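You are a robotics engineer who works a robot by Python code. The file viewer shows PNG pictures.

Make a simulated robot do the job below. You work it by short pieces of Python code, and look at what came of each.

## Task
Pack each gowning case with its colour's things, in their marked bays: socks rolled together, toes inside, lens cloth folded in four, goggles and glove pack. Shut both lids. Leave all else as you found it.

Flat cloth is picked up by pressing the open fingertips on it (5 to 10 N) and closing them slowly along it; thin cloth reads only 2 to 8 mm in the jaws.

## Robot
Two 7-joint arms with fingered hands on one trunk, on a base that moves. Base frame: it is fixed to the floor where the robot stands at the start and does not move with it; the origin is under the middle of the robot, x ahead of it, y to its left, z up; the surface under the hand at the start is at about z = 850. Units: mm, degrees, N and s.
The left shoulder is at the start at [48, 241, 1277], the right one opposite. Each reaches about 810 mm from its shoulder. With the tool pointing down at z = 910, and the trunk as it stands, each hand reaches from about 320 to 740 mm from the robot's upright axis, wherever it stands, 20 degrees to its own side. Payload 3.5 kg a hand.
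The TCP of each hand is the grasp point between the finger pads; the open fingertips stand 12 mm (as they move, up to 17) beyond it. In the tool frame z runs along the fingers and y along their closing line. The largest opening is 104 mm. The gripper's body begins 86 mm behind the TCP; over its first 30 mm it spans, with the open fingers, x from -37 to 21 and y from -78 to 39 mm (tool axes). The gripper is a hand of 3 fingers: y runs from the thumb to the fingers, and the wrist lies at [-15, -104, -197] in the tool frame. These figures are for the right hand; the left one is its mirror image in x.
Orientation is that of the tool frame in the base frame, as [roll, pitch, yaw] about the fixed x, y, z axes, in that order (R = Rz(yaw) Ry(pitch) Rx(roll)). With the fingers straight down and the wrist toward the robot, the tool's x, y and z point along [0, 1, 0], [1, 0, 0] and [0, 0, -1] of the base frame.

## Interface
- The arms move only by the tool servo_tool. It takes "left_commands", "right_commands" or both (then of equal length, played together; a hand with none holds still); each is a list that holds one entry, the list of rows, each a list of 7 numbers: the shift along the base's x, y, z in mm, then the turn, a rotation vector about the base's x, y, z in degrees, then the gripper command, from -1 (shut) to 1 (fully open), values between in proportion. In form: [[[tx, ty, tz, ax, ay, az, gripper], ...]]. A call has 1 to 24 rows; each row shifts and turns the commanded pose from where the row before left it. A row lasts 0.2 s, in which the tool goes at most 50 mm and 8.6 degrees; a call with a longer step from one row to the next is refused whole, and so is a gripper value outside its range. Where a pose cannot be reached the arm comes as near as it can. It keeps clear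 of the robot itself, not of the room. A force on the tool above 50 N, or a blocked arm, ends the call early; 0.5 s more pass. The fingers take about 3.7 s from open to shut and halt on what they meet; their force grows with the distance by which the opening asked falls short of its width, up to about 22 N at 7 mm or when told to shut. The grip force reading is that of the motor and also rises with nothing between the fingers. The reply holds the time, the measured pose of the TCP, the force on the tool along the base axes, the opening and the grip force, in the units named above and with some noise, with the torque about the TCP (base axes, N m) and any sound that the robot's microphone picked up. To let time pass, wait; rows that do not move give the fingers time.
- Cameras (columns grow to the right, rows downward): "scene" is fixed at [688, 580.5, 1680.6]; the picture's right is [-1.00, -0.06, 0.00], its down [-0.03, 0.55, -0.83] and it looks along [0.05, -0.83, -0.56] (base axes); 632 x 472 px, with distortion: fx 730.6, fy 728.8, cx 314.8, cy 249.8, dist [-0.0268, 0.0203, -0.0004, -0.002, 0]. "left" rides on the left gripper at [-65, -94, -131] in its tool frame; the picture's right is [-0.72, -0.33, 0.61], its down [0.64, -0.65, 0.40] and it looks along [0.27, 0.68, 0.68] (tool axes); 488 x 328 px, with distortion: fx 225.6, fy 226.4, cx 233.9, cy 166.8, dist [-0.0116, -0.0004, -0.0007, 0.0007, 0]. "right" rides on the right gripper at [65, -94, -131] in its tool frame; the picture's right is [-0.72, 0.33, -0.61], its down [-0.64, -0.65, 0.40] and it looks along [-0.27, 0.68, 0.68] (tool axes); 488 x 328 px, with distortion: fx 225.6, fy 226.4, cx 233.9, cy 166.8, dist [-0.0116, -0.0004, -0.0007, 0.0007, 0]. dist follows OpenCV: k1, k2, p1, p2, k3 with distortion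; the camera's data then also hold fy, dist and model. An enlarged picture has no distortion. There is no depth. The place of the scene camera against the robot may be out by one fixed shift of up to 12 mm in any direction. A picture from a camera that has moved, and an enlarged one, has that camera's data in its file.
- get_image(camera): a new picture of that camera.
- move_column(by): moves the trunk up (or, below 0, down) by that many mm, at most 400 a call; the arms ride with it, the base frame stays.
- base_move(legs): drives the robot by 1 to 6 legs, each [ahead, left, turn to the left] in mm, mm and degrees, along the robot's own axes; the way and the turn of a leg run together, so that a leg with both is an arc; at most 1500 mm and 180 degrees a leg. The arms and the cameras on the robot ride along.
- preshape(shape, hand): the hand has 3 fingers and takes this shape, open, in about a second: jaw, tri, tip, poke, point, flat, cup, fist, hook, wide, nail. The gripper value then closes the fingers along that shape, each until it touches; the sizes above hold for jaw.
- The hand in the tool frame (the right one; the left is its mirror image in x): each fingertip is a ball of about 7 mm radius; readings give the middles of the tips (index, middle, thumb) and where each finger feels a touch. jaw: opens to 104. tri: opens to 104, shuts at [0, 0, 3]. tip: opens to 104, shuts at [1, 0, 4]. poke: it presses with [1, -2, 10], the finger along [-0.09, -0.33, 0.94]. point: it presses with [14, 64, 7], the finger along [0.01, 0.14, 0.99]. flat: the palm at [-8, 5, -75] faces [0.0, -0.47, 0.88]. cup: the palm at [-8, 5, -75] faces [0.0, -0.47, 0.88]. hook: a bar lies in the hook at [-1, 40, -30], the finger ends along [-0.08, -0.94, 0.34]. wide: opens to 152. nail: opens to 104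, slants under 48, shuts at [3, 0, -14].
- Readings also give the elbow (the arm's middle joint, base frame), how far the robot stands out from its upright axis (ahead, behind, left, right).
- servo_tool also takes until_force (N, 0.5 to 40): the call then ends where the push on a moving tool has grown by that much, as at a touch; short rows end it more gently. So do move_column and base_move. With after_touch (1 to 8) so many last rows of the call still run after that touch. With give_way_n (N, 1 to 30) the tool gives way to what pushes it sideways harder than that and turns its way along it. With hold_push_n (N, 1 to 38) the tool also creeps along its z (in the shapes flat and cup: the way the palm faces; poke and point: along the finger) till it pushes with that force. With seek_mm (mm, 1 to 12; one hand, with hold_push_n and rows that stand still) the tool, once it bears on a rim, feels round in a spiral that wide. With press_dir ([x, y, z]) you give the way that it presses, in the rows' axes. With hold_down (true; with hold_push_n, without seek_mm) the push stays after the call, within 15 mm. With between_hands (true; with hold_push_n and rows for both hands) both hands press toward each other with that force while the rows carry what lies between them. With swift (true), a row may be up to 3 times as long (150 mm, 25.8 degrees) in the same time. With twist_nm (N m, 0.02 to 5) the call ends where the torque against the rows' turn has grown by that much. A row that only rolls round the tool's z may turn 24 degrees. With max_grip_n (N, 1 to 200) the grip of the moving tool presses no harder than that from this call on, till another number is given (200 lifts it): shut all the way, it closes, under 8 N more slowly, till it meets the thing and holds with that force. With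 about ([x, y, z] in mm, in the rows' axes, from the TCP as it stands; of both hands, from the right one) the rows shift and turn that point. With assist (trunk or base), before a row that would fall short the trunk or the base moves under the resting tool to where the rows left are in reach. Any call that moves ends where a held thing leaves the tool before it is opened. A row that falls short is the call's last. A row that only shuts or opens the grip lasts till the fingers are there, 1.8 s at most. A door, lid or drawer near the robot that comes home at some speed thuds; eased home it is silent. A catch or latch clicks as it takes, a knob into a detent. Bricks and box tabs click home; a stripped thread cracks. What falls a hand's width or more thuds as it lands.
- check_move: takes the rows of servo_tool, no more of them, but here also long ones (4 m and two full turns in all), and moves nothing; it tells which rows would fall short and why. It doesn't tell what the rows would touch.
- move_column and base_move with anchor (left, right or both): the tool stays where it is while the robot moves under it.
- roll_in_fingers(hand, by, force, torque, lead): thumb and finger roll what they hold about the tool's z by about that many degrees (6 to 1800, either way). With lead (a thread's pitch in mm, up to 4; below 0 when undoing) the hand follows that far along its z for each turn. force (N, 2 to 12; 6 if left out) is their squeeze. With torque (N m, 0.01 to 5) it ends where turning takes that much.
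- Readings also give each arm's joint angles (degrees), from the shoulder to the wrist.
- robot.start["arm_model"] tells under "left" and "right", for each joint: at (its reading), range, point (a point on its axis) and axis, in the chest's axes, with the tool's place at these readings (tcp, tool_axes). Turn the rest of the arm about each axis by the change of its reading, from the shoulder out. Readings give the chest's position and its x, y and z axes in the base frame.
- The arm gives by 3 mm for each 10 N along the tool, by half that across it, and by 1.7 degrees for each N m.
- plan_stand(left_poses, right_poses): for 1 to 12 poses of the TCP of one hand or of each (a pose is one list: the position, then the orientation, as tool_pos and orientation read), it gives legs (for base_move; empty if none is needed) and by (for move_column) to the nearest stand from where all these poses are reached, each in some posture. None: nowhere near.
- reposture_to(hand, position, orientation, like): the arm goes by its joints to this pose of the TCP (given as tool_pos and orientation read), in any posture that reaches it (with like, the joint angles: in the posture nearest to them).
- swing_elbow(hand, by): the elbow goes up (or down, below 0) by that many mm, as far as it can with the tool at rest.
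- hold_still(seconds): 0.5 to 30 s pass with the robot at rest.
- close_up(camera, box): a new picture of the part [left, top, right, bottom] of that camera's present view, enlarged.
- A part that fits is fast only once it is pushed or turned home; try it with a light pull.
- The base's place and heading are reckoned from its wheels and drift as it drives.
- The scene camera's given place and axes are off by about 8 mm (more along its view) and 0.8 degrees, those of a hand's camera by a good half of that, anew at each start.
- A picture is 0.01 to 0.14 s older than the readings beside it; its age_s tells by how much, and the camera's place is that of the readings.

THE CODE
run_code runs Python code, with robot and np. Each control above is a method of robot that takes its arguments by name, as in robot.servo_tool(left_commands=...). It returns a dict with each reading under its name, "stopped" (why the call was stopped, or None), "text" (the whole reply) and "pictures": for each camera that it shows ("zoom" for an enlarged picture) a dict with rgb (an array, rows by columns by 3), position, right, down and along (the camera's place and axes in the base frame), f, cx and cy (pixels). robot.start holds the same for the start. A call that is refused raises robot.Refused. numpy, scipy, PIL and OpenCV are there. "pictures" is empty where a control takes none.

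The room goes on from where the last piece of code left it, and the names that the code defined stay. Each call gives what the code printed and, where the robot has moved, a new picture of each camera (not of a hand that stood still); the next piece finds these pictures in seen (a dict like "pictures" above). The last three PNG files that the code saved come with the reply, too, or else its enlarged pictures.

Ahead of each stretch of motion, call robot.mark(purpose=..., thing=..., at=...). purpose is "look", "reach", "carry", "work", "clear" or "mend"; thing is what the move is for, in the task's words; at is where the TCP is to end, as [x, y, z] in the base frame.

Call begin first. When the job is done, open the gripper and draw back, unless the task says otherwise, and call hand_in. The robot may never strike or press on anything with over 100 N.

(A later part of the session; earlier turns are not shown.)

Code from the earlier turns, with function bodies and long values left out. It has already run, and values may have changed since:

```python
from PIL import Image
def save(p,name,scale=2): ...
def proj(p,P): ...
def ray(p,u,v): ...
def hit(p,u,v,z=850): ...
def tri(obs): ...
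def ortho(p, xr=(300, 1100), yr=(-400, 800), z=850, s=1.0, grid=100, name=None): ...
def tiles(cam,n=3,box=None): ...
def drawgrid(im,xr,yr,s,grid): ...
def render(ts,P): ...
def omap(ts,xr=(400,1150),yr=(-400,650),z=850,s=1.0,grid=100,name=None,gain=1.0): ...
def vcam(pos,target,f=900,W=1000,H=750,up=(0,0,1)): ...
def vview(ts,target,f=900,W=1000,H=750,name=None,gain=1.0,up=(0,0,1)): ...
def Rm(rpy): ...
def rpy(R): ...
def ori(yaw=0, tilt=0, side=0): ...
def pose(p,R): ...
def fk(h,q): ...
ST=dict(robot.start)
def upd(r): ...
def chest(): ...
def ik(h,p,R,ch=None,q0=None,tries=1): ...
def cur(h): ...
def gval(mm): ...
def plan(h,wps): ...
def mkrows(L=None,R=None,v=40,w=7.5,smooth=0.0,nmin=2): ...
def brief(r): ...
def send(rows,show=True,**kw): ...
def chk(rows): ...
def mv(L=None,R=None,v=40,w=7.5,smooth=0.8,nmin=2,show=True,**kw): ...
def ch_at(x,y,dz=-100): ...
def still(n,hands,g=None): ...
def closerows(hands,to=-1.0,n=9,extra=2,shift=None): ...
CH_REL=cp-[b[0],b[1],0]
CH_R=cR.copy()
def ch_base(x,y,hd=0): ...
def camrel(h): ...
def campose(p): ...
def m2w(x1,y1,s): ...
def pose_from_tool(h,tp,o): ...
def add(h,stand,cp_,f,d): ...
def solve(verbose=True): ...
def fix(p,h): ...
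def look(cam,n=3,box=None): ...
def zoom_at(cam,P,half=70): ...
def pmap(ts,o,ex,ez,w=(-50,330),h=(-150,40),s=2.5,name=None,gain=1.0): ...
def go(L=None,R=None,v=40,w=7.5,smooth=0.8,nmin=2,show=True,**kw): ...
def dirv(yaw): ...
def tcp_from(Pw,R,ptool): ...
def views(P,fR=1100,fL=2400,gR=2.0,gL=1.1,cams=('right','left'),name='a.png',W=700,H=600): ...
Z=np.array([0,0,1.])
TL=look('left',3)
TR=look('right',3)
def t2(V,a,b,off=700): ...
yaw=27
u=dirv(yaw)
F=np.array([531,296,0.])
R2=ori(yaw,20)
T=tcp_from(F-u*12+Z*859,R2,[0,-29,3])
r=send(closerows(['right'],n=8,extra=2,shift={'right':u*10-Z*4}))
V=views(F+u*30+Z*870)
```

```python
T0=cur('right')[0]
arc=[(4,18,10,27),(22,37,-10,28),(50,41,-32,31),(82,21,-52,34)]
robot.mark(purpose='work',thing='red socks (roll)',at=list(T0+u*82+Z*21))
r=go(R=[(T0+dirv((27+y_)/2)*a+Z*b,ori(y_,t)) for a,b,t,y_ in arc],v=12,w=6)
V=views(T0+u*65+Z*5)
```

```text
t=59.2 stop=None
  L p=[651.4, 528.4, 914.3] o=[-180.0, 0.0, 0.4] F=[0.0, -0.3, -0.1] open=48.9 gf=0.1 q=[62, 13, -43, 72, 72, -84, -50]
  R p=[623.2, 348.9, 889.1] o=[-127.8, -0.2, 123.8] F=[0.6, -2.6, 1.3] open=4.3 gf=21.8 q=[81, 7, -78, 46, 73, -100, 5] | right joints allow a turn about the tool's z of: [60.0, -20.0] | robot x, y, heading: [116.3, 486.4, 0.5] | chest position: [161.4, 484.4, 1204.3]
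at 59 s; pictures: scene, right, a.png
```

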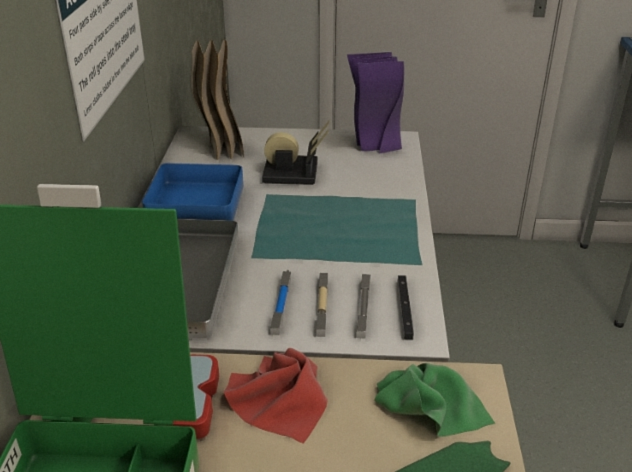

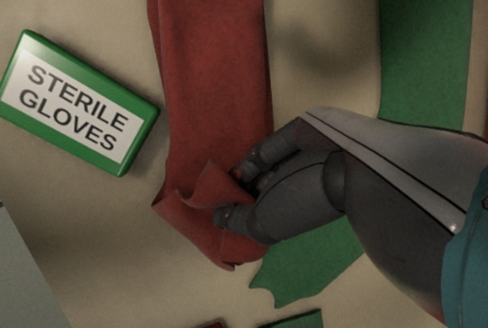

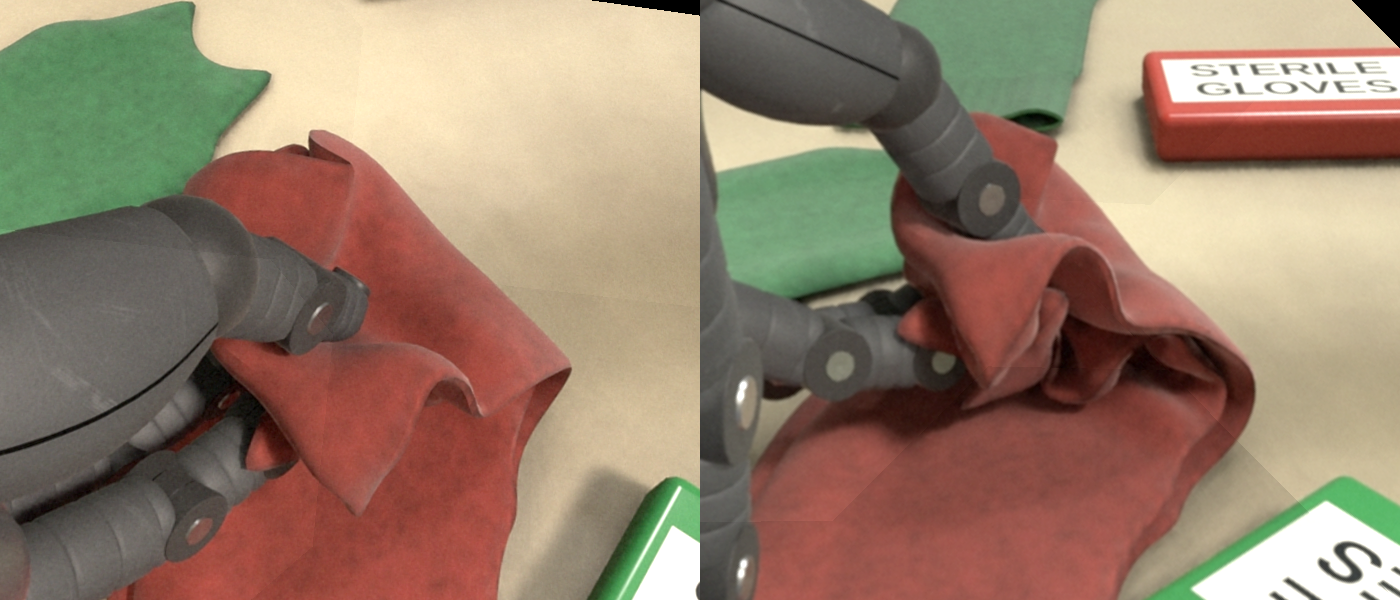

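```python
yaw=34;u=dirv(yaw)
T1=cur('right')[0]
robot.mark(purpose='clear',thing='red socks',at=list(T1+u*15+Z*58))
r=go(R=[(T1+Z*4,None,24)],v=3,nmin=4,show=False)
r=go(R=[(T1+u*24+Z*14,ori(yaw,-48),28),(T1+u*22+Z*58,ori(yaw+8,-25),50)],v=12)
def both(xr,yr,z=860,s=2.3,name='b.png',n=3):
    global TL,TR
    TL=look('left',n); TR=look('right',n)
    Image.fromarray(np.hstack([omap(TL,xr=xr,yr=yr,s=s,grid=50,z=z),omap(TR,xr=xr,yr=yr,s=s,grid=50,gain=1.6,z=z)])).save(name)
V=views(T1-u*10-Z*15); both((480,760),(260,580))
```

```text
t=62.5 stop=None
  L p=[651.4, 528.5, 914.2] o=[179.9, 0.0, 0.4] F=[-0.1, -0.4, -0.3] open=48.9 gf=0.0 q=[62, 13, -43, 72, 72, -84, -50]
  R p=[642.3, 361.6, 946.8] o=[-155.2, 0.0, 132.3] F=[0.5, -1.1, 0.3] open=48.3 gf=0.0 q=[81, 26, -72, 83, 72, -86, 11] | right joints allow a turn about the tool's z of: [130.0, -60.0] | robot x, y, heading: [116.3, 486.4, 0.5] | chest position: [161.5, 484.4, 1204.0]
at 62 s; pictures: scene, right, a.png, b.png
```

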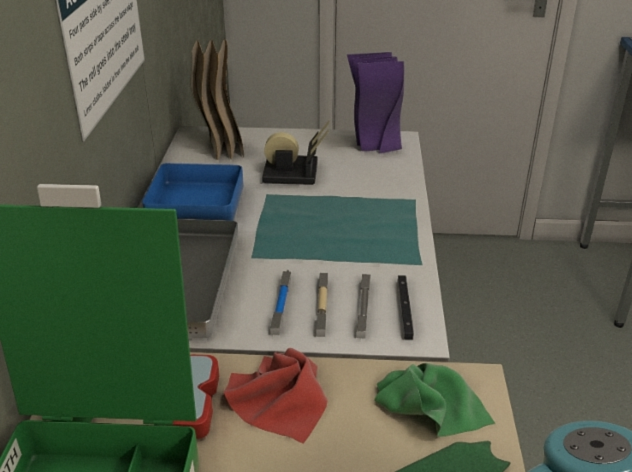

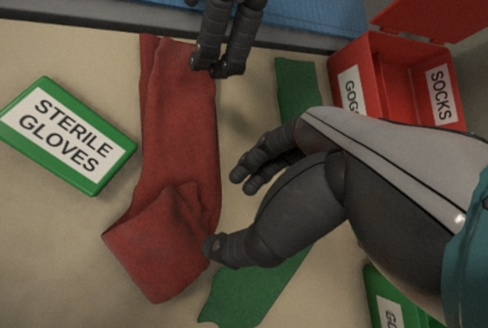

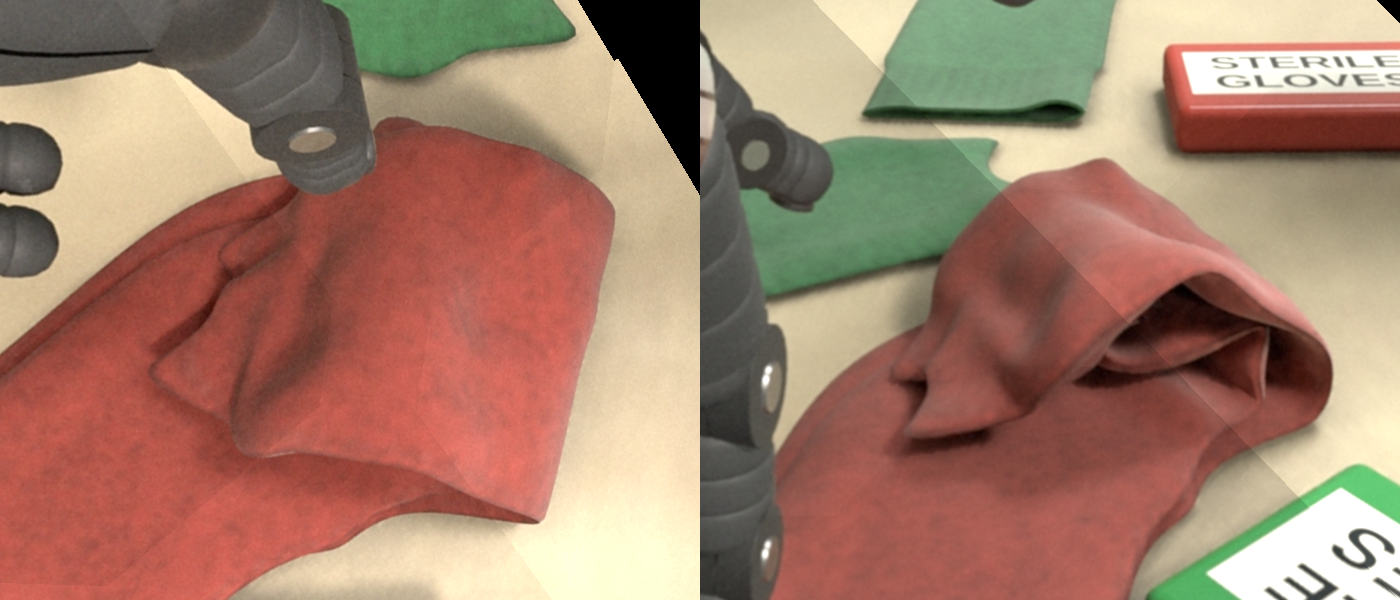

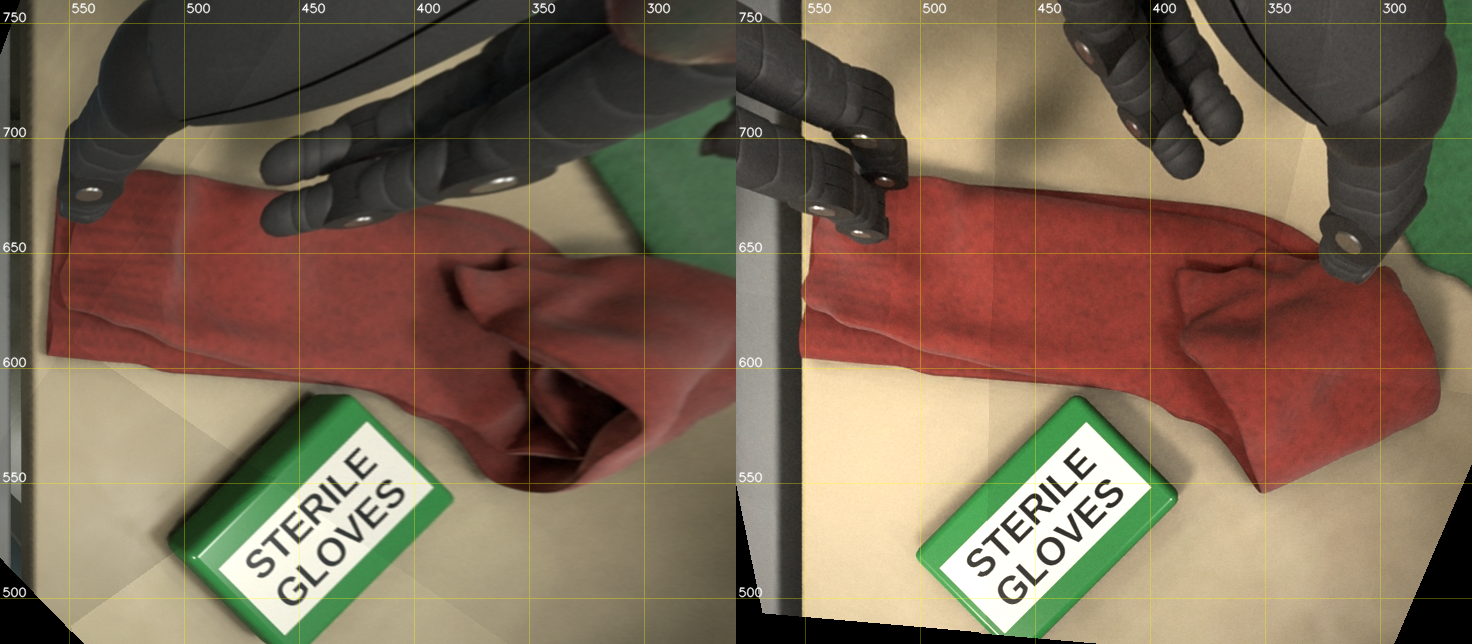

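```python
print('toe1',t2(V,(152,372),(908,437)),'toe2',t2(V,(222,262),(892,375)),'foldL',t2(V,(540,521),(1325,405)))
cp,cR=chest(); b=np.array(ST['robot x, y, heading']); CH2=(cp-[b[0],b[1],0],cR)
def chb(x,y,rel=None):
    rel=rel or CH2; return (np.array([x,y,0])+rel[0],rel[1])
tests=[([595,337,866],38,5),([645,405,890],62,-52),([625,365,872],65,20),([645,480,892],82,-52),([645,535,895],82,-52)]
for rel,nm in ((CH2,'hi'),((CH_REL,CH_R),'lo')):
  for bx,by in ((116,486),(125,580),(135,620)):
    s='%s %d %d:'%(nm,bx,by)
    for p,y_,t in tests:
        e,q,el=ik('right',p,ori(y_,t),chb(bx,by,rel),q0=[60,30,-60,90,60,-80,10]); s+=' | e%d q4=%d q6=%d'%(round(e),q[3],q[5])
    print(s)
```

```text
toe1 ([641.8, 387.8, 863.9], 0.4) toe2 ([651.4, 354.5, 857.0], 1.3) foldL ([546.1, 350.4, 852.4], 1.1)
hi 116 486: | e0 q4=115 q6=-57 | e0 q4=24 q6=-98 | e0 q4=97 q6=-49 | e13 q4=25 q6=-91 | e38 q4=33 q6=-88
hi 125 580: | e0 q4=115 q6=-44 | e0 q4=56 q6=-104 | e0 q4=94 q6=-58 | e0 q4=53 q6=-102 | e0 q4=36 q6=-99
hi 135 620: | e0 q4=114 q6=-42 | e0 q4=64 q6=-104 | e0 q4=92 q6=-61 | e0 q4=65 q6=-103 | e0 q4=55 q6=-103
lo 116 486: | e0 q4=122 q6=-64 | e0 q4=43 q6=-107 | e0 q4=105 q6=-51 | e2 q4=28 q6=-97 | e29 q4=36 q6=-94
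lo 125 580: | e0 q4=122 q6=-48 | e0 q4=65 q6=-110 | e0 q4=102 q6=-58 | e0 q4=63 q6=-108 | e0 q4=49 q6=-107
lo 135 620: | e0 q4=121 q6=-40 | e0 q4=73 q6=-111 | e0 q4=100 q6=-63 | e0 q4=73 q6=-110 | e0 q4=64 q6=-109
at 62 s; pictures: none, as the robot has not moved
```

```python
robot.mark(purpose='reach',thing='red socks (roll)',at=[595,337,866])
r=upd(robot.base_move(legs=[[10,102,0]],anchor='right')); brief(r)
yaw=38;u=dirv(yaw)
R3=ori(yaw,4); Pf=np.array([634,365,866.]); T=tcp_from(Pf,R3,[-2.5,49,4]); print(T, T+R3.apply([0,-49,3]))
r=go(R=[(T+Z*62,R3,84),(T+Z*30,R3,84)],L=[([560,640,960],ori(-65),50),([505,640,975],ori(-50),50)],v=25,nmin=7)
V=views([600,345,870]); both((480,760),(260,580))
```

```text
t=65.2 stop=None
  L p=[661.1, 629.1, 914.3] o=[179.9, 0.0, 0.4] F=[0.4, 0.2, -0.3] open=48.9 gf=0.1 q=[62, 13, -43, 72, 72, -84, -50]
  R p=[642.7, 360.1, 947.1] o=[-155.1, -0.2, 132.1] F=[0.1, -1.0, -0.2] open=48.4 gf=0.0 q=[78, 41, -68, 89, 75, -86, 2] | robot x, y, heading: [122.4, 590.1, 0.6] | chest position: [171.1, 585.4, 1204.1]
[593.7 336.7 866.6] [555.4 306.7 860.2]
t=67.1 stop=None
  L p=[505.0, 640.7, 975.2] o=[179.8, 0.1, 40.3] F=[0.5, -0.3, -0.2] open=48.9 gf=0.0 q=[46, 24, -42, 134, 46, -98, 21]
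  R p=[593.2, 337.4, 896.5] o=[176.0, 0.2, 128.3] F=[-0.5, 0.0, 0.4] open=84.3 gf=0.1 q=[53, 69, -62, 117, 63, -44, 11] | left joints allow a turn about the tool's z of: [210.0, -30.0] | right joints allow a turn about the tool's z of: [140.0, -190.0] | robot x, y, heading: [122.4, 590.2, 0.6] | chest position: [171.2, 585.8, 1204.0]
at 67 s; pictures: scene, right, left, a.png, b.png
```

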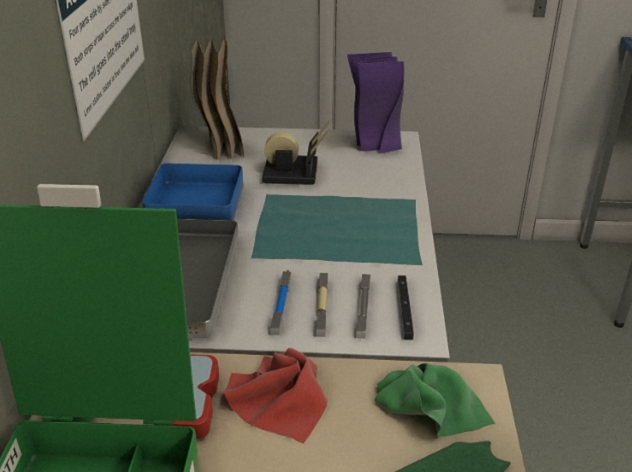

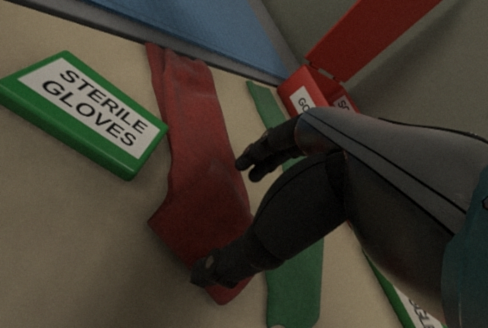

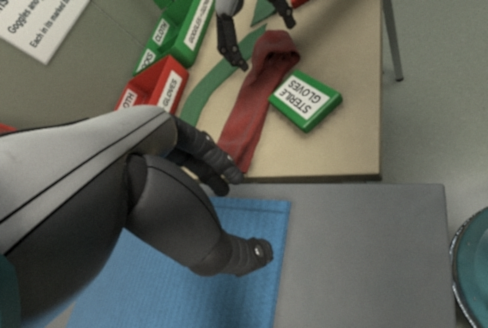

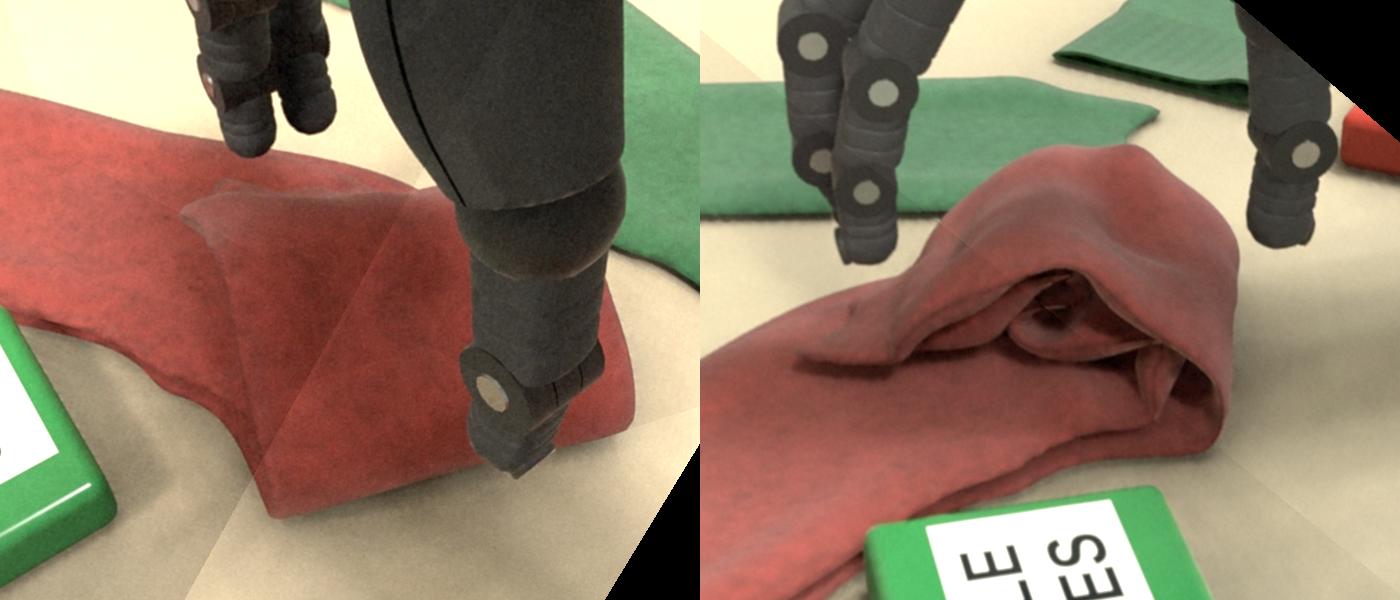

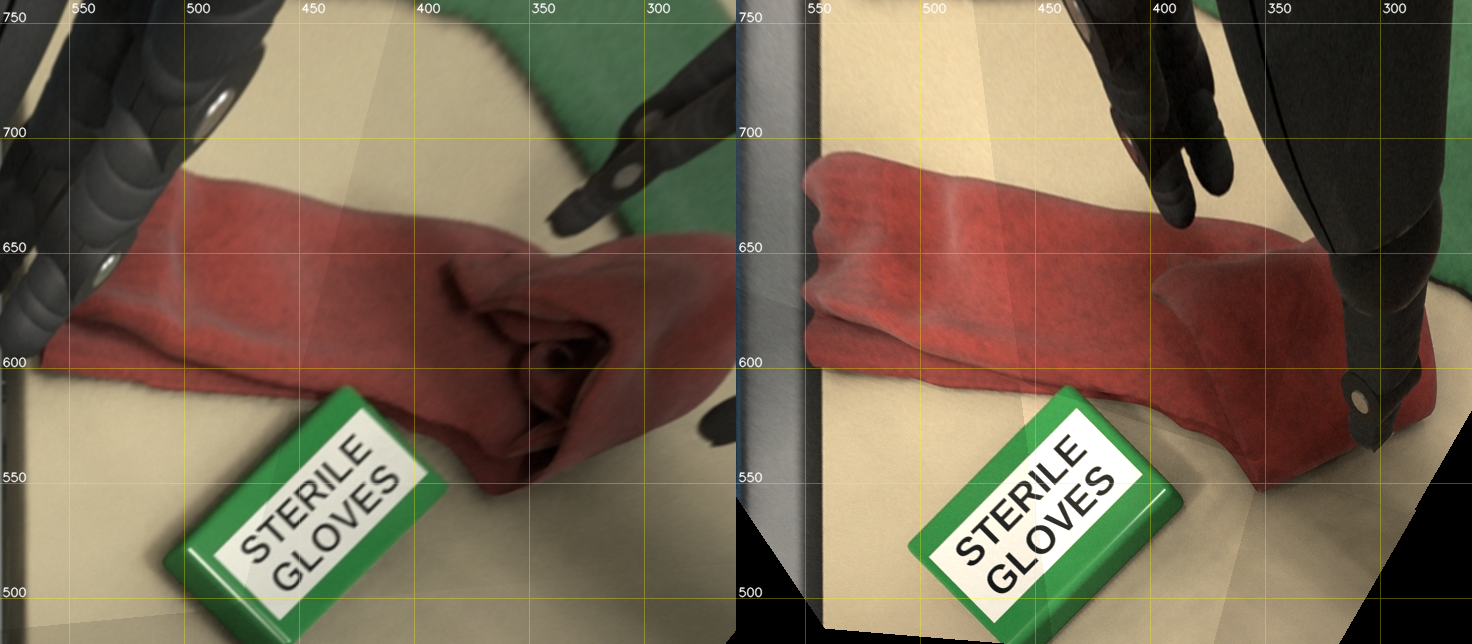

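```python
def byfinger(Pf,yaw,tilt,op): 
    R=ori(yaw,tilt); return (tcp_from(Pf,R,[-2.5,(op+14)/2,4]),R,op)
def bythumb(Pt,yaw,tilt,op): 
    R=ori(yaw,tilt); return (tcp_from(Pt,R,[0,-(op+14)/2,3]),R,op)
Pf=np.array([639,368,866.])
w0=byfinger(Pf,38,3.5,88); print(w0[0],w0[0]+w0[1].apply([0,-51,3]))
robot.mark(purpose='reach',thing='red socks (roll)',at=list(w0[0]))
r=go(R=[w0],v=10,nmin=4)
robot.mark(purpose='work',thing='red socks (roll)',at=[620,352,872])
wps=[byfinger(Pf-u*4,38,0,64),byfinger(Pf-u*9,38,-11,40),byfinger(Pf-u*13+Z*1,38,-24,16)]
r=go(R=wps,v=3.2,w=2.5,nmin=14,smooth=0.5,show=False)
r=send(closerows(['right'],n=3,extra=1))
V=views([620,352,875])
```

```text
[597.2 338.5 866.9] [557.2 307.3 860.8]
t=68.3 stop=None
  L p=[505.6, 640.9, 975.1] o=[-180.0, 0.1, 40.2] F=[0.3, 0.1, -0.1] open=48.9 gf=0.1 q=[46, 24, -42, 134, 46, -98, 21]
  R p=[597.5, 338.1, 867.2] o=[176.6, -0.1, 127.8] F=[-0.4, 1.0, 0.4] open=87.1 gf=0.1 q=[51, 66, -63, 114, 60, -41, 10] | right joints allow a turn about the tool's z of: [150.0, -180.0] | robot x, y, heading: [122.4, 590.2, 0.6] | chest position: [171.3, 585.9, 1204.0]
t=72.7 stop=None
  L p=[505.6, 640.9, 975.0] o=[-180.0, 0.1, 40.2] F=[0.4, -0.1, -0.2] open=48.9 gf=0.1 q=[46, 24, -42, 134, 46, -98, 21]
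  R p=[617.8, 354.8, 876.8] o=[-156.1, 0.1, 127.8] F=[0.4, -1.8, -0.3] open=12.4 gf=22.1 q=[68, 45, -68, 95, 68, -79, 8] | left_mean force: [0.4, -0.08, -0.12] | right_mean force: [0.36, -1.72, -0.25] | right joints allow a turn about the tool's z of: [160.0, -80.0] | robot x, y, heading: [122.4, 590.2, 0.6] | chest position: [171.2, 585.9, 1204.1]
at 73 s; pictures: scene, right, a.png
```

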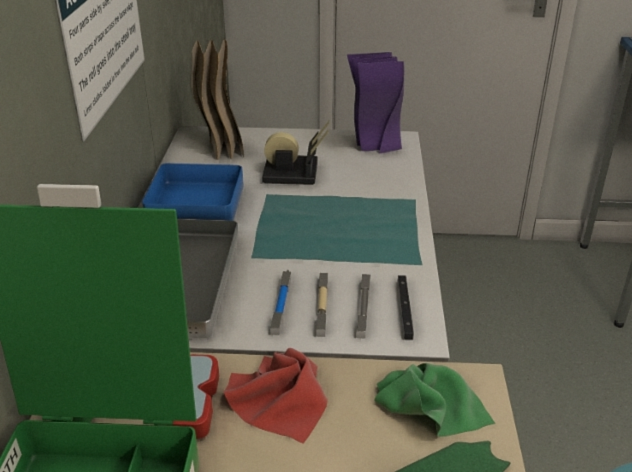

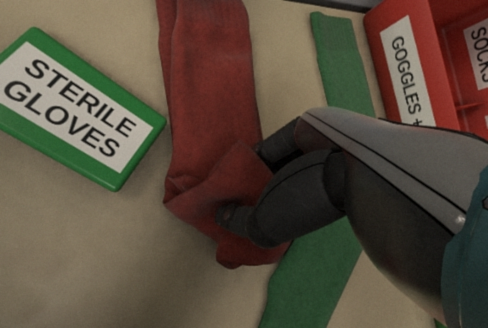

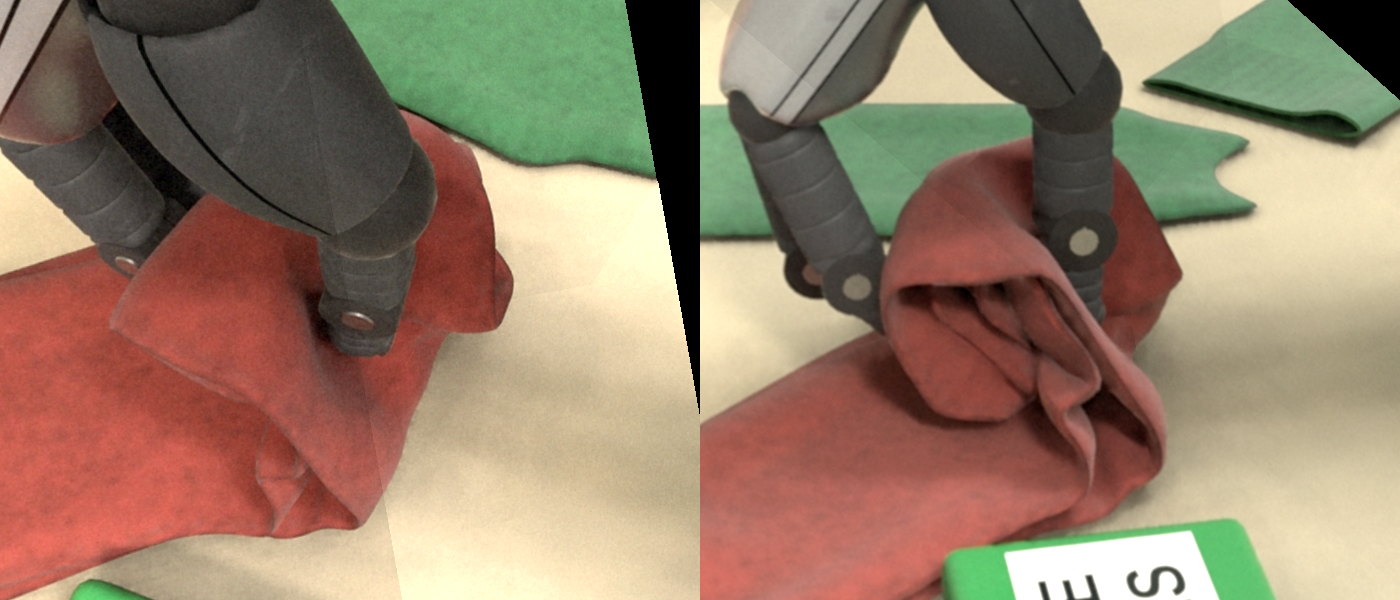

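```python
robot.mark(purpose='work',thing='red socks (roll)',at=[633,398,887])
r=go(R=[([626,374,893],ori(50,-40)),([633,398,887],ori(66,-54))],v=10,w=5)
V=views([630,395,875])
```

```text
t=75.3 stop=None
  L p=[505.6, 640.8, 975.1] o=[-180.0, 0.1, 40.2] F=[0.4, -0.3, -0.5] open=48.9 gf=0.0 q=[46, 24, -42, 134, 46, -98, 21]
  R p=[633.8, 398.2, 887.1] o=[-126.1, -0.1, 155.9] F=[-0.1, -2.5, -0.4] open=10.0 gf=22.0 q=[80, 15, -83, 62, 69, -100, -18] | right joints allow a turn about the tool's z of: [130.0, -30.0] | robot x, y, heading: [122.4, 590.2, 0.6] | chest position: [171.1, 585.9, 1204.2]
at 75 s; pictures: scene, right, a.png
```

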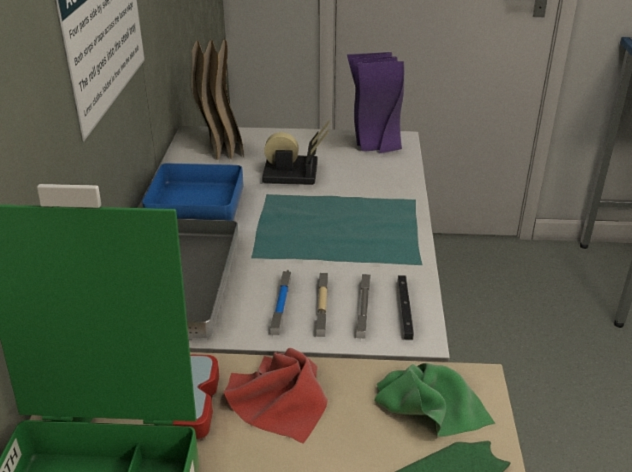

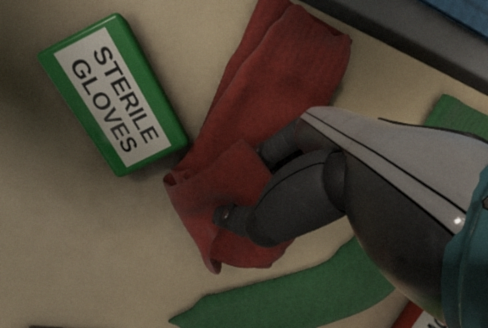

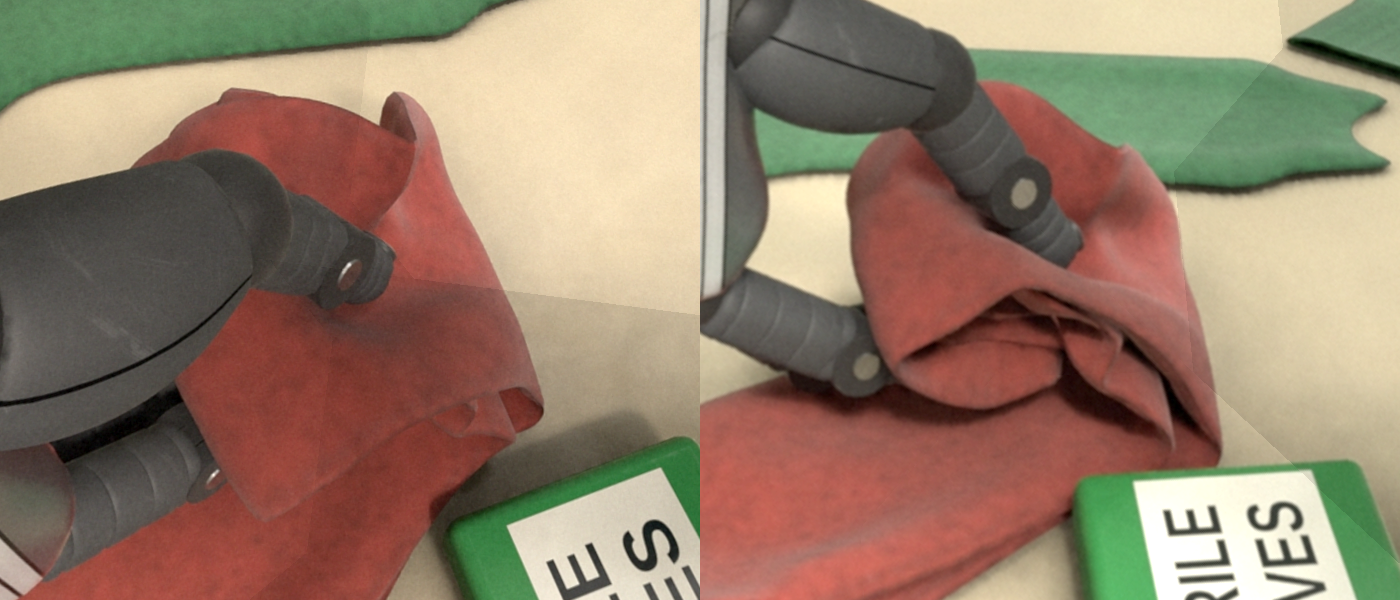

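```python
yaw=66;u=dirv(yaw)
T1,Rc=cur('right'); Pf=T1+Rc.apply([-2.5,12,4]); print(Pf)
robot.mark(purpose='clear',thing='red socks',at=[650,440,935])
P0=np.r_[Pf[:2],868]+u*3
r=go(R=[byfinger(P0,66,-52,26)],v=3,nmin=4,show=False)
r=go(R=[byfinger(P0+u*22,66,-43,40),byfinger(P0+u*45+Z*2,68,-30,58)],v=8,w=4,nmin=7)
V=views([630,400,870])
```

```text
[637.6 400.7 875. ]
t=78.6 stop=None
  L p=[505.6, 641.0, 975.0] o=[-180.0, 0.1, 40.2] F=[0.4, -0.1, -0.2] open=48.9 gf=0.0 q=[46, 24, -42, 134, 46, -98, 21]
  R p=[644.1, 418.7, 891.4] o=[-150.2, -0.2, 157.8] F=[0.4, -1.8, -0.3] open=56.4 gf=0.1 q=[76, 28, -72, 79, 73, -86, -19] | right joints allow a turn about the tool's z of: [160.0, -50.0] | robot x, y, heading: [122.4, 590.3, 0.6] | chest position: [171.2, 586.0, 1204.2]
at 79 s; pictures: scene, right, a.png
```

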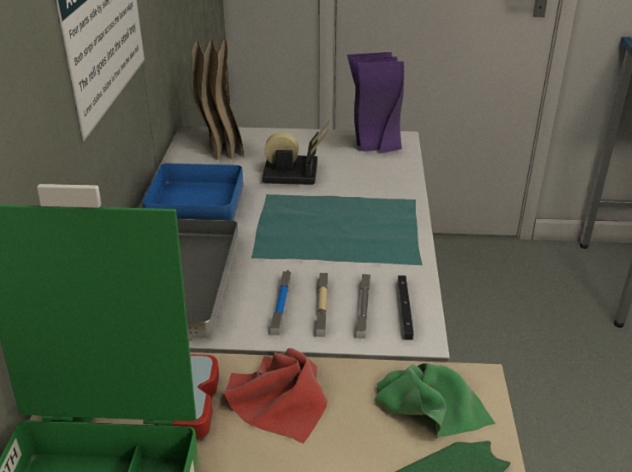

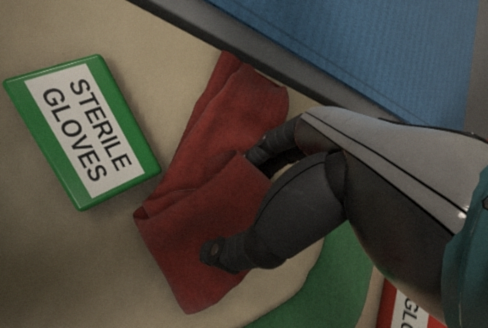

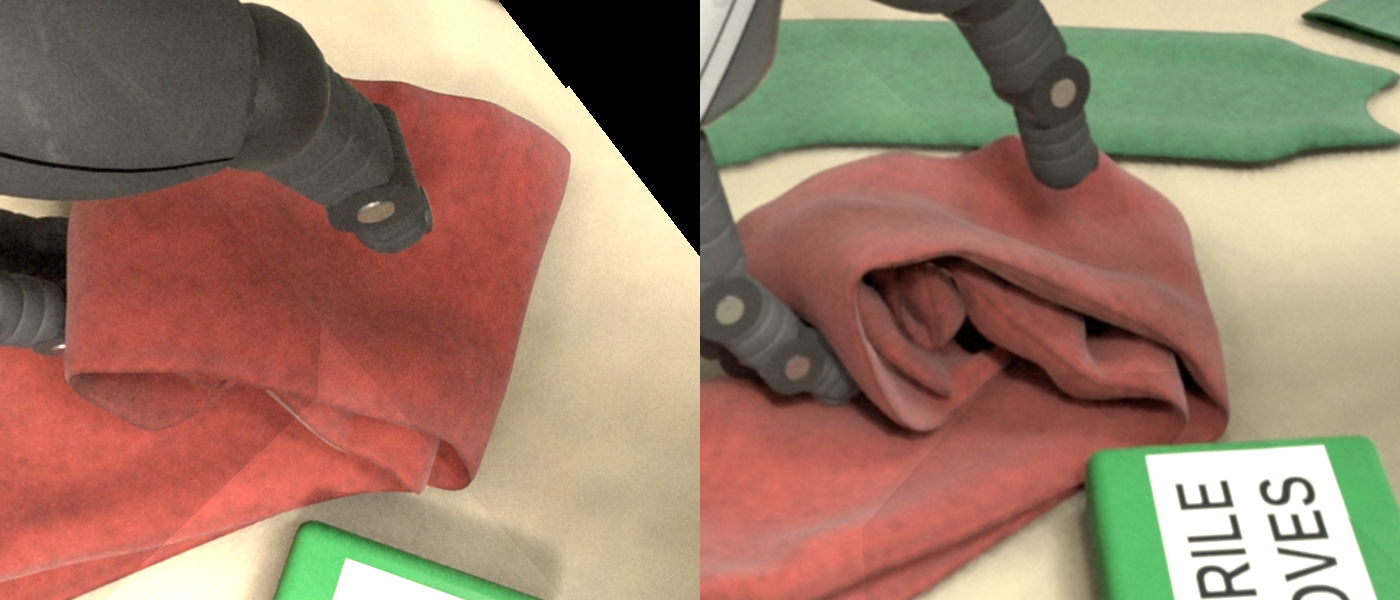

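```python
print('foldL',t2(V,(468,487),(1226,432)),'leadL',t2(V,(68,375),(862,278)))
print('foldR',hit(V['right'],568,155,z=858))
both((480,760),(290,600),z=860)
T1,Rc=cur('right'); print(T1+Rc.apply([-2.5,35,4]))
```

```text
foldL ([579.5, 393.6, 851.0], 1.2) leadL ([630.8, 459.9, 904.7], 0.3)
foldR [644.2 325.9 858. ]
[657.1 444.1 870.5]
at 79 s; pictures: b.png
```

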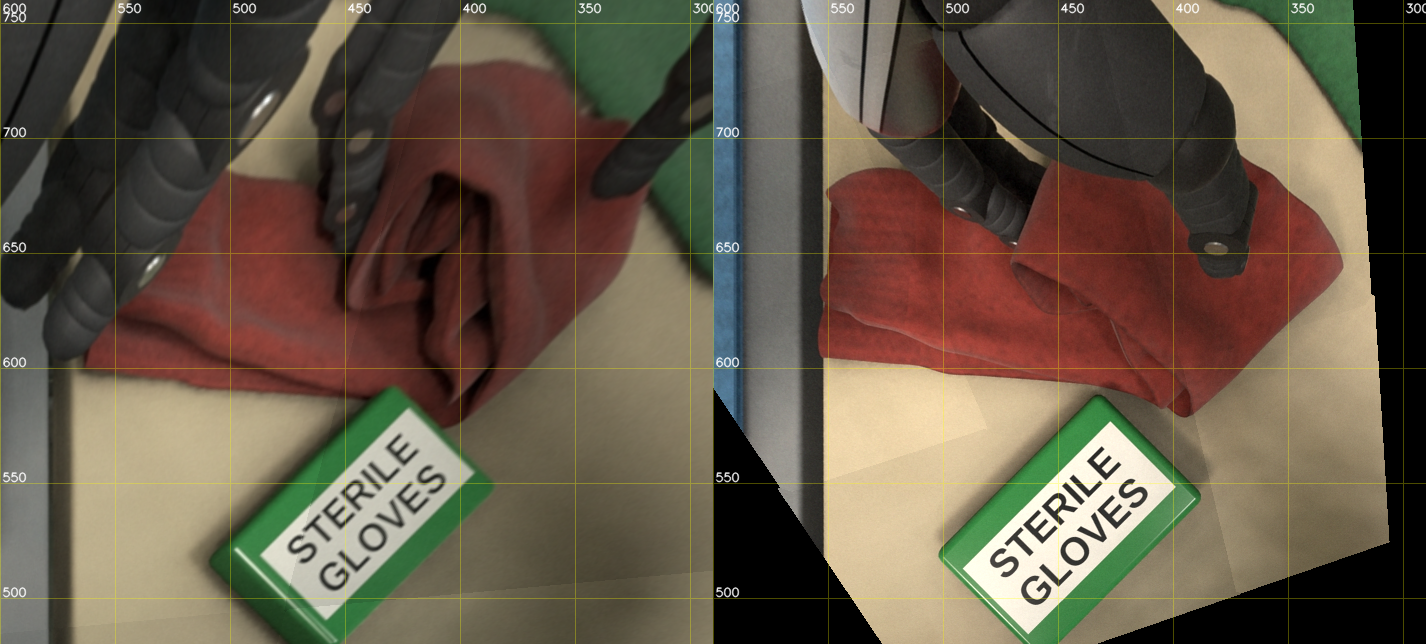

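```python
yaw=61;u=dirv(yaw); Pf=np.array([657,446,869.])
robot.mark(purpose='work',thing='red socks (roll)',at=[640,420,878])
r=go(R=[byfinger(Pf+Z*3,64,-25,80),byfinger(Pf+Z*3,62,-17,95)],v=4,w=2.5,nmin=8,show=False)
r=go(R=[byfinger(Pf,61,4.5,95)],v=8,w=5,nmin=4)
V=views([632,400,875],name='b.png')
wps=[byfinger(Pf-u*8,62,1,68),byfinger(Pf-u*16,65,-9,42),byfinger(Pf-u*22-[3,0,0],69,-22,18)]
r=go(R=wps,v=3.2,w=2.5,nmin=15,smooth=0.5,show=False)
r=send(closerows(['right'],n=3,extra=1))
V=views([635,415,878])
```

```text
t=82.4 stop=None
  L p=[505.5, 641.0, 975.0] o=[-180.0, 0.1, 40.2] F=[1.0, 0.0, -0.2] open=48.9 gf=0.1 q=[46, 24, -42, 134, 46, -98, 21]
  R p=[628.7, 398.7, 868.6] o=[175.7, 0.1, 150.9] F=[-0.2, 0.9, 0.9] open=96.1 gf=0.1 q=[55, 51, -59, 98, 81, -50, -26] | right joints allow a turn about the tool's z of: [180.0, -150.0] | robot x, y, heading: [122.4, 590.2, 0.6] | chest position: [171.0, 585.9, 1204.8]
t=87.2 stop=None
  L p=[505.6, 640.9, 975.0] o=[-180.0, 0.1, 40.2] F=[0.7, 0.0, -0.1] open=48.9 gf=0.0 q=[46, 24, -42, 134, 46, -98, 21]
  R p=[636.1, 415.1, 878.8] o=[-158.1, -0.1, 159.1] F=[0.6, -0.9, -0.4] open=10.3 gf=21.9 q=[71, 34, -70, 86, 74, -78, -21] | left_mean force: [0.66, -0.21, -0.19] | right_mean force: [0.52, -1.07, -0.33] | right joints allow a turn about the tool's z of: [180.0, -70.0] | robot x, y, heading: [122.4, 590.2, 0.6] | chest position: [171.0, 585.9, 1204.8]
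at 87 s; pictures: scene, right, b.png, a.png
```

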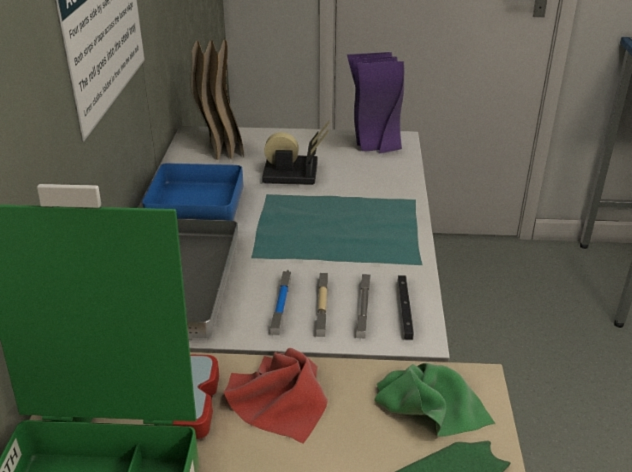

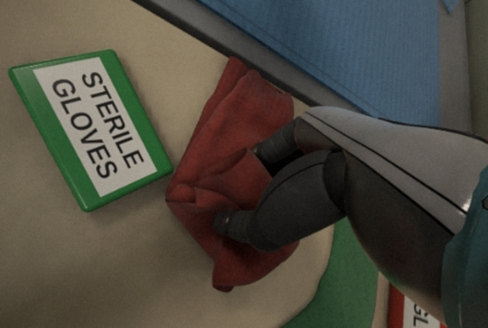

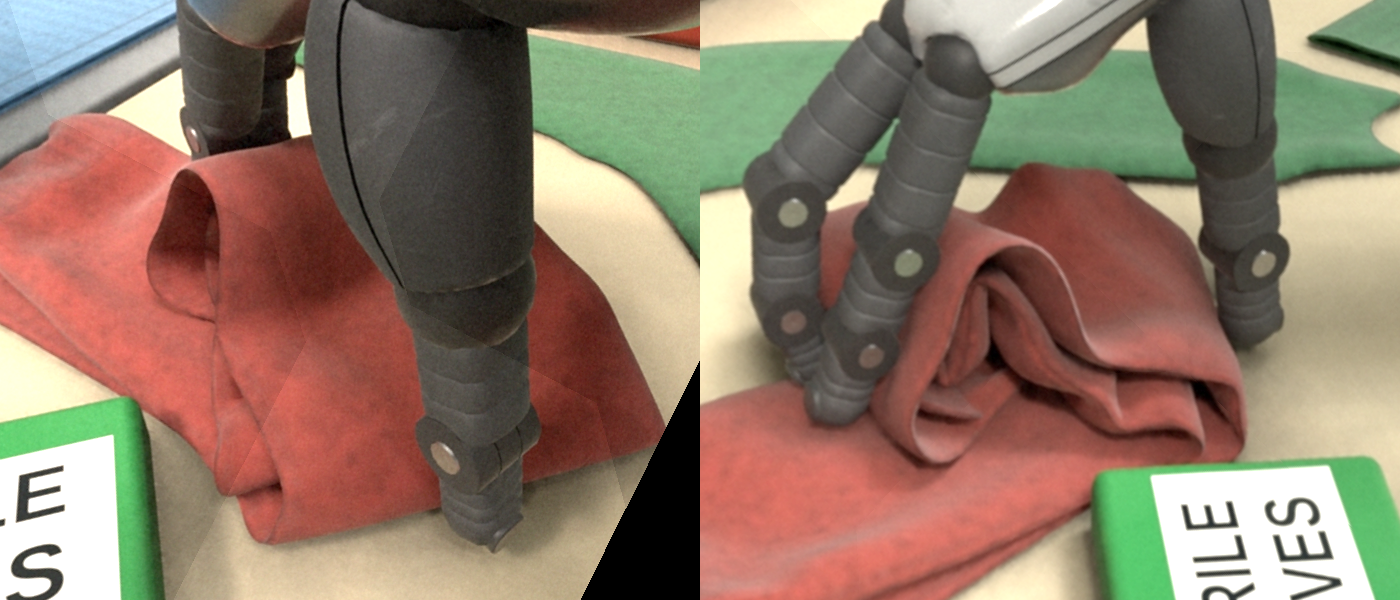

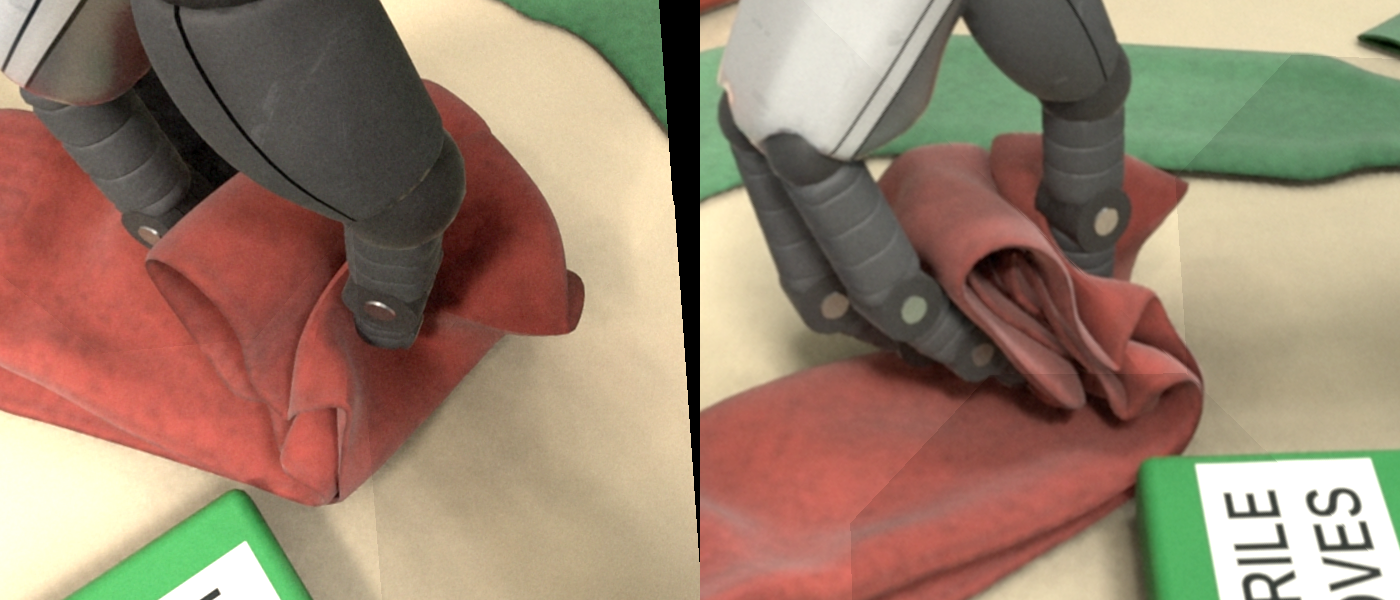

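```python
robot.mark(purpose='work',thing='red socks (roll)',at=[632,442,888])
r=go(R=[([633,427,892],ori(79,-39)),([632,442,888],ori(88,-55))],v=10,w=5)
V=views([635,440,875])
```

```text
t=89.5 stop=None
  L p=[505.6, 640.7, 975.1] o=[-180.0, 0.1, 40.2] F=[0.8, -0.4, -0.6] open=48.9 gf=0.1 q=[46, 24, -42, 134, 46, -98, 21]
  R p=[632.0, 442.0, 888.2] o=[-125.4, -0.1, 178.0] F=[-0.3, -2.4, -0.6] open=5.2 gf=21.7 q=[82, 10, -87, 68, 67, -99, -29] | right joints allow a turn about the tool's z of: [60.0, -40.0] | robot x, y, heading: [122.4, 590.2, 0.6] | chest position: [171.0, 585.8, 1204.5]
at 90 s; pictures: scene, right, a.png
```

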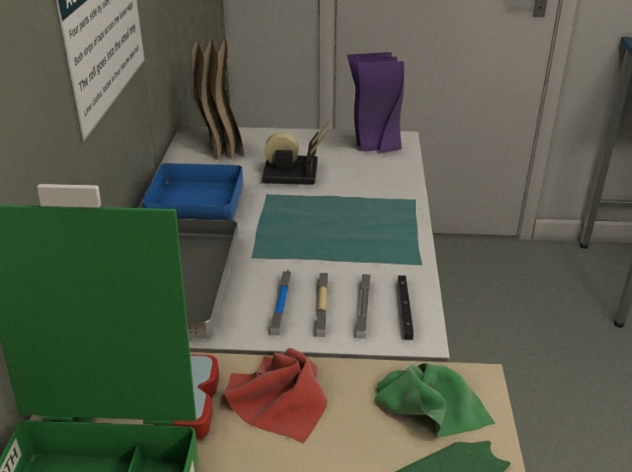

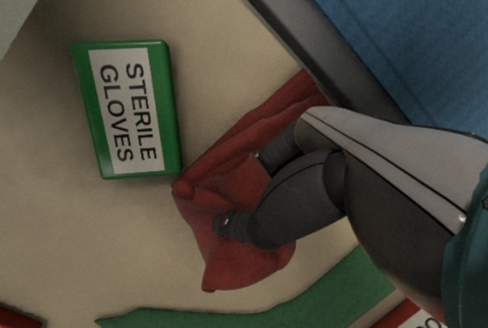

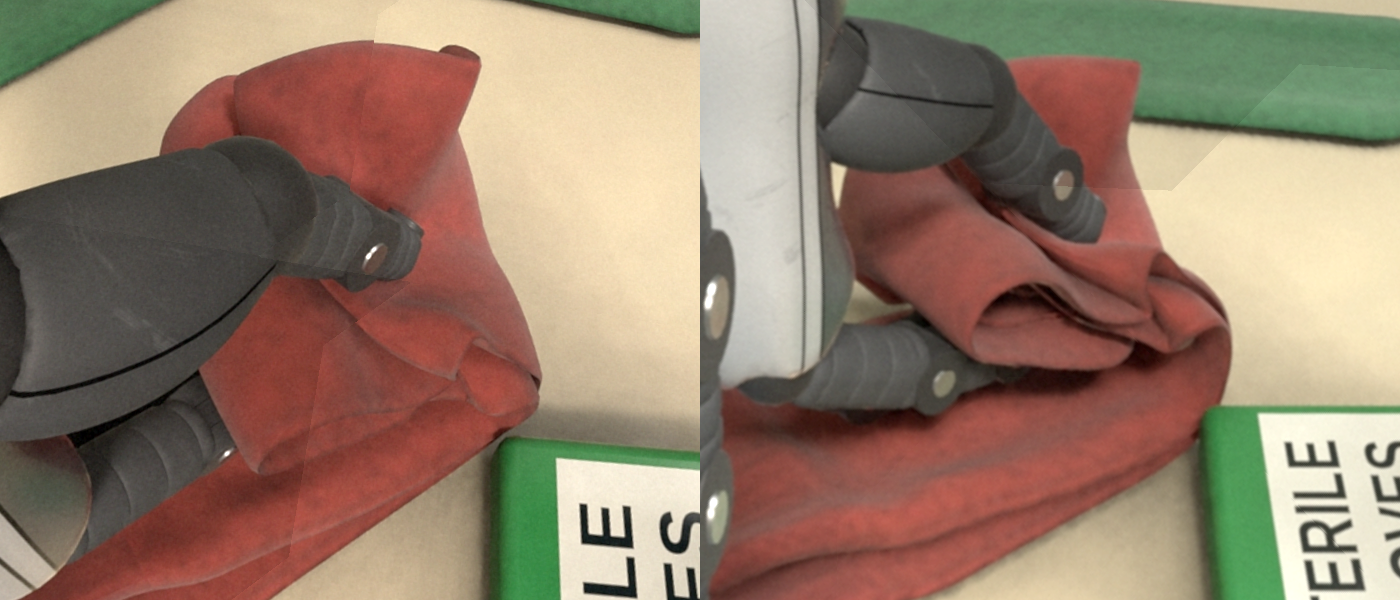

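```python
yaw=88;u=dirv(yaw)
T1,Rc=cur('right'); Pf=T1+Rc.apply([-2.5,10,4]); print(Pf)
robot.mark(purpose='clear',thing='red socks',at=[635,470,900])
P0=np.r_[Pf[:2],869]+u*2
r=go(R=[byfinger(P0,88,-53,26)],v=3,nmin=4,show=False)
r=go(R=[byfinger(P0+u*26,88,-46,38),byfinger(P0+u*54+Z*2,88,-34,54)],v=9,w=4,nmin=7)
V=views([635,455,870])
```

```text
[634.6 444.4 877.7]
t=93.3 stop=None
  L p=[505.6, 641.0, 975.0] o=[-180.0, 0.1, 40.2] F=[0.3, -0.3, 0.1] open=48.9 gf=0.0 q=[46, 24, -42, 134, 46, -98, 21]
  R p=[632.5, 475.1, 893.3] o=[-146.1, -0.2, 177.8] F=[-0.7, -1.0, -0.8] open=52.4 gf=0.2 q=[78, 18, -77, 77, 73, -89, -30] | right joints allow a turn about the tool's z of: [80.0, -50.0] | robot x, y, heading: [122.4, 590.3, 0.6] | chest position: [171.1, 586.0, 1204.5]
at 94 s; pictures: scene, right, a.png
```

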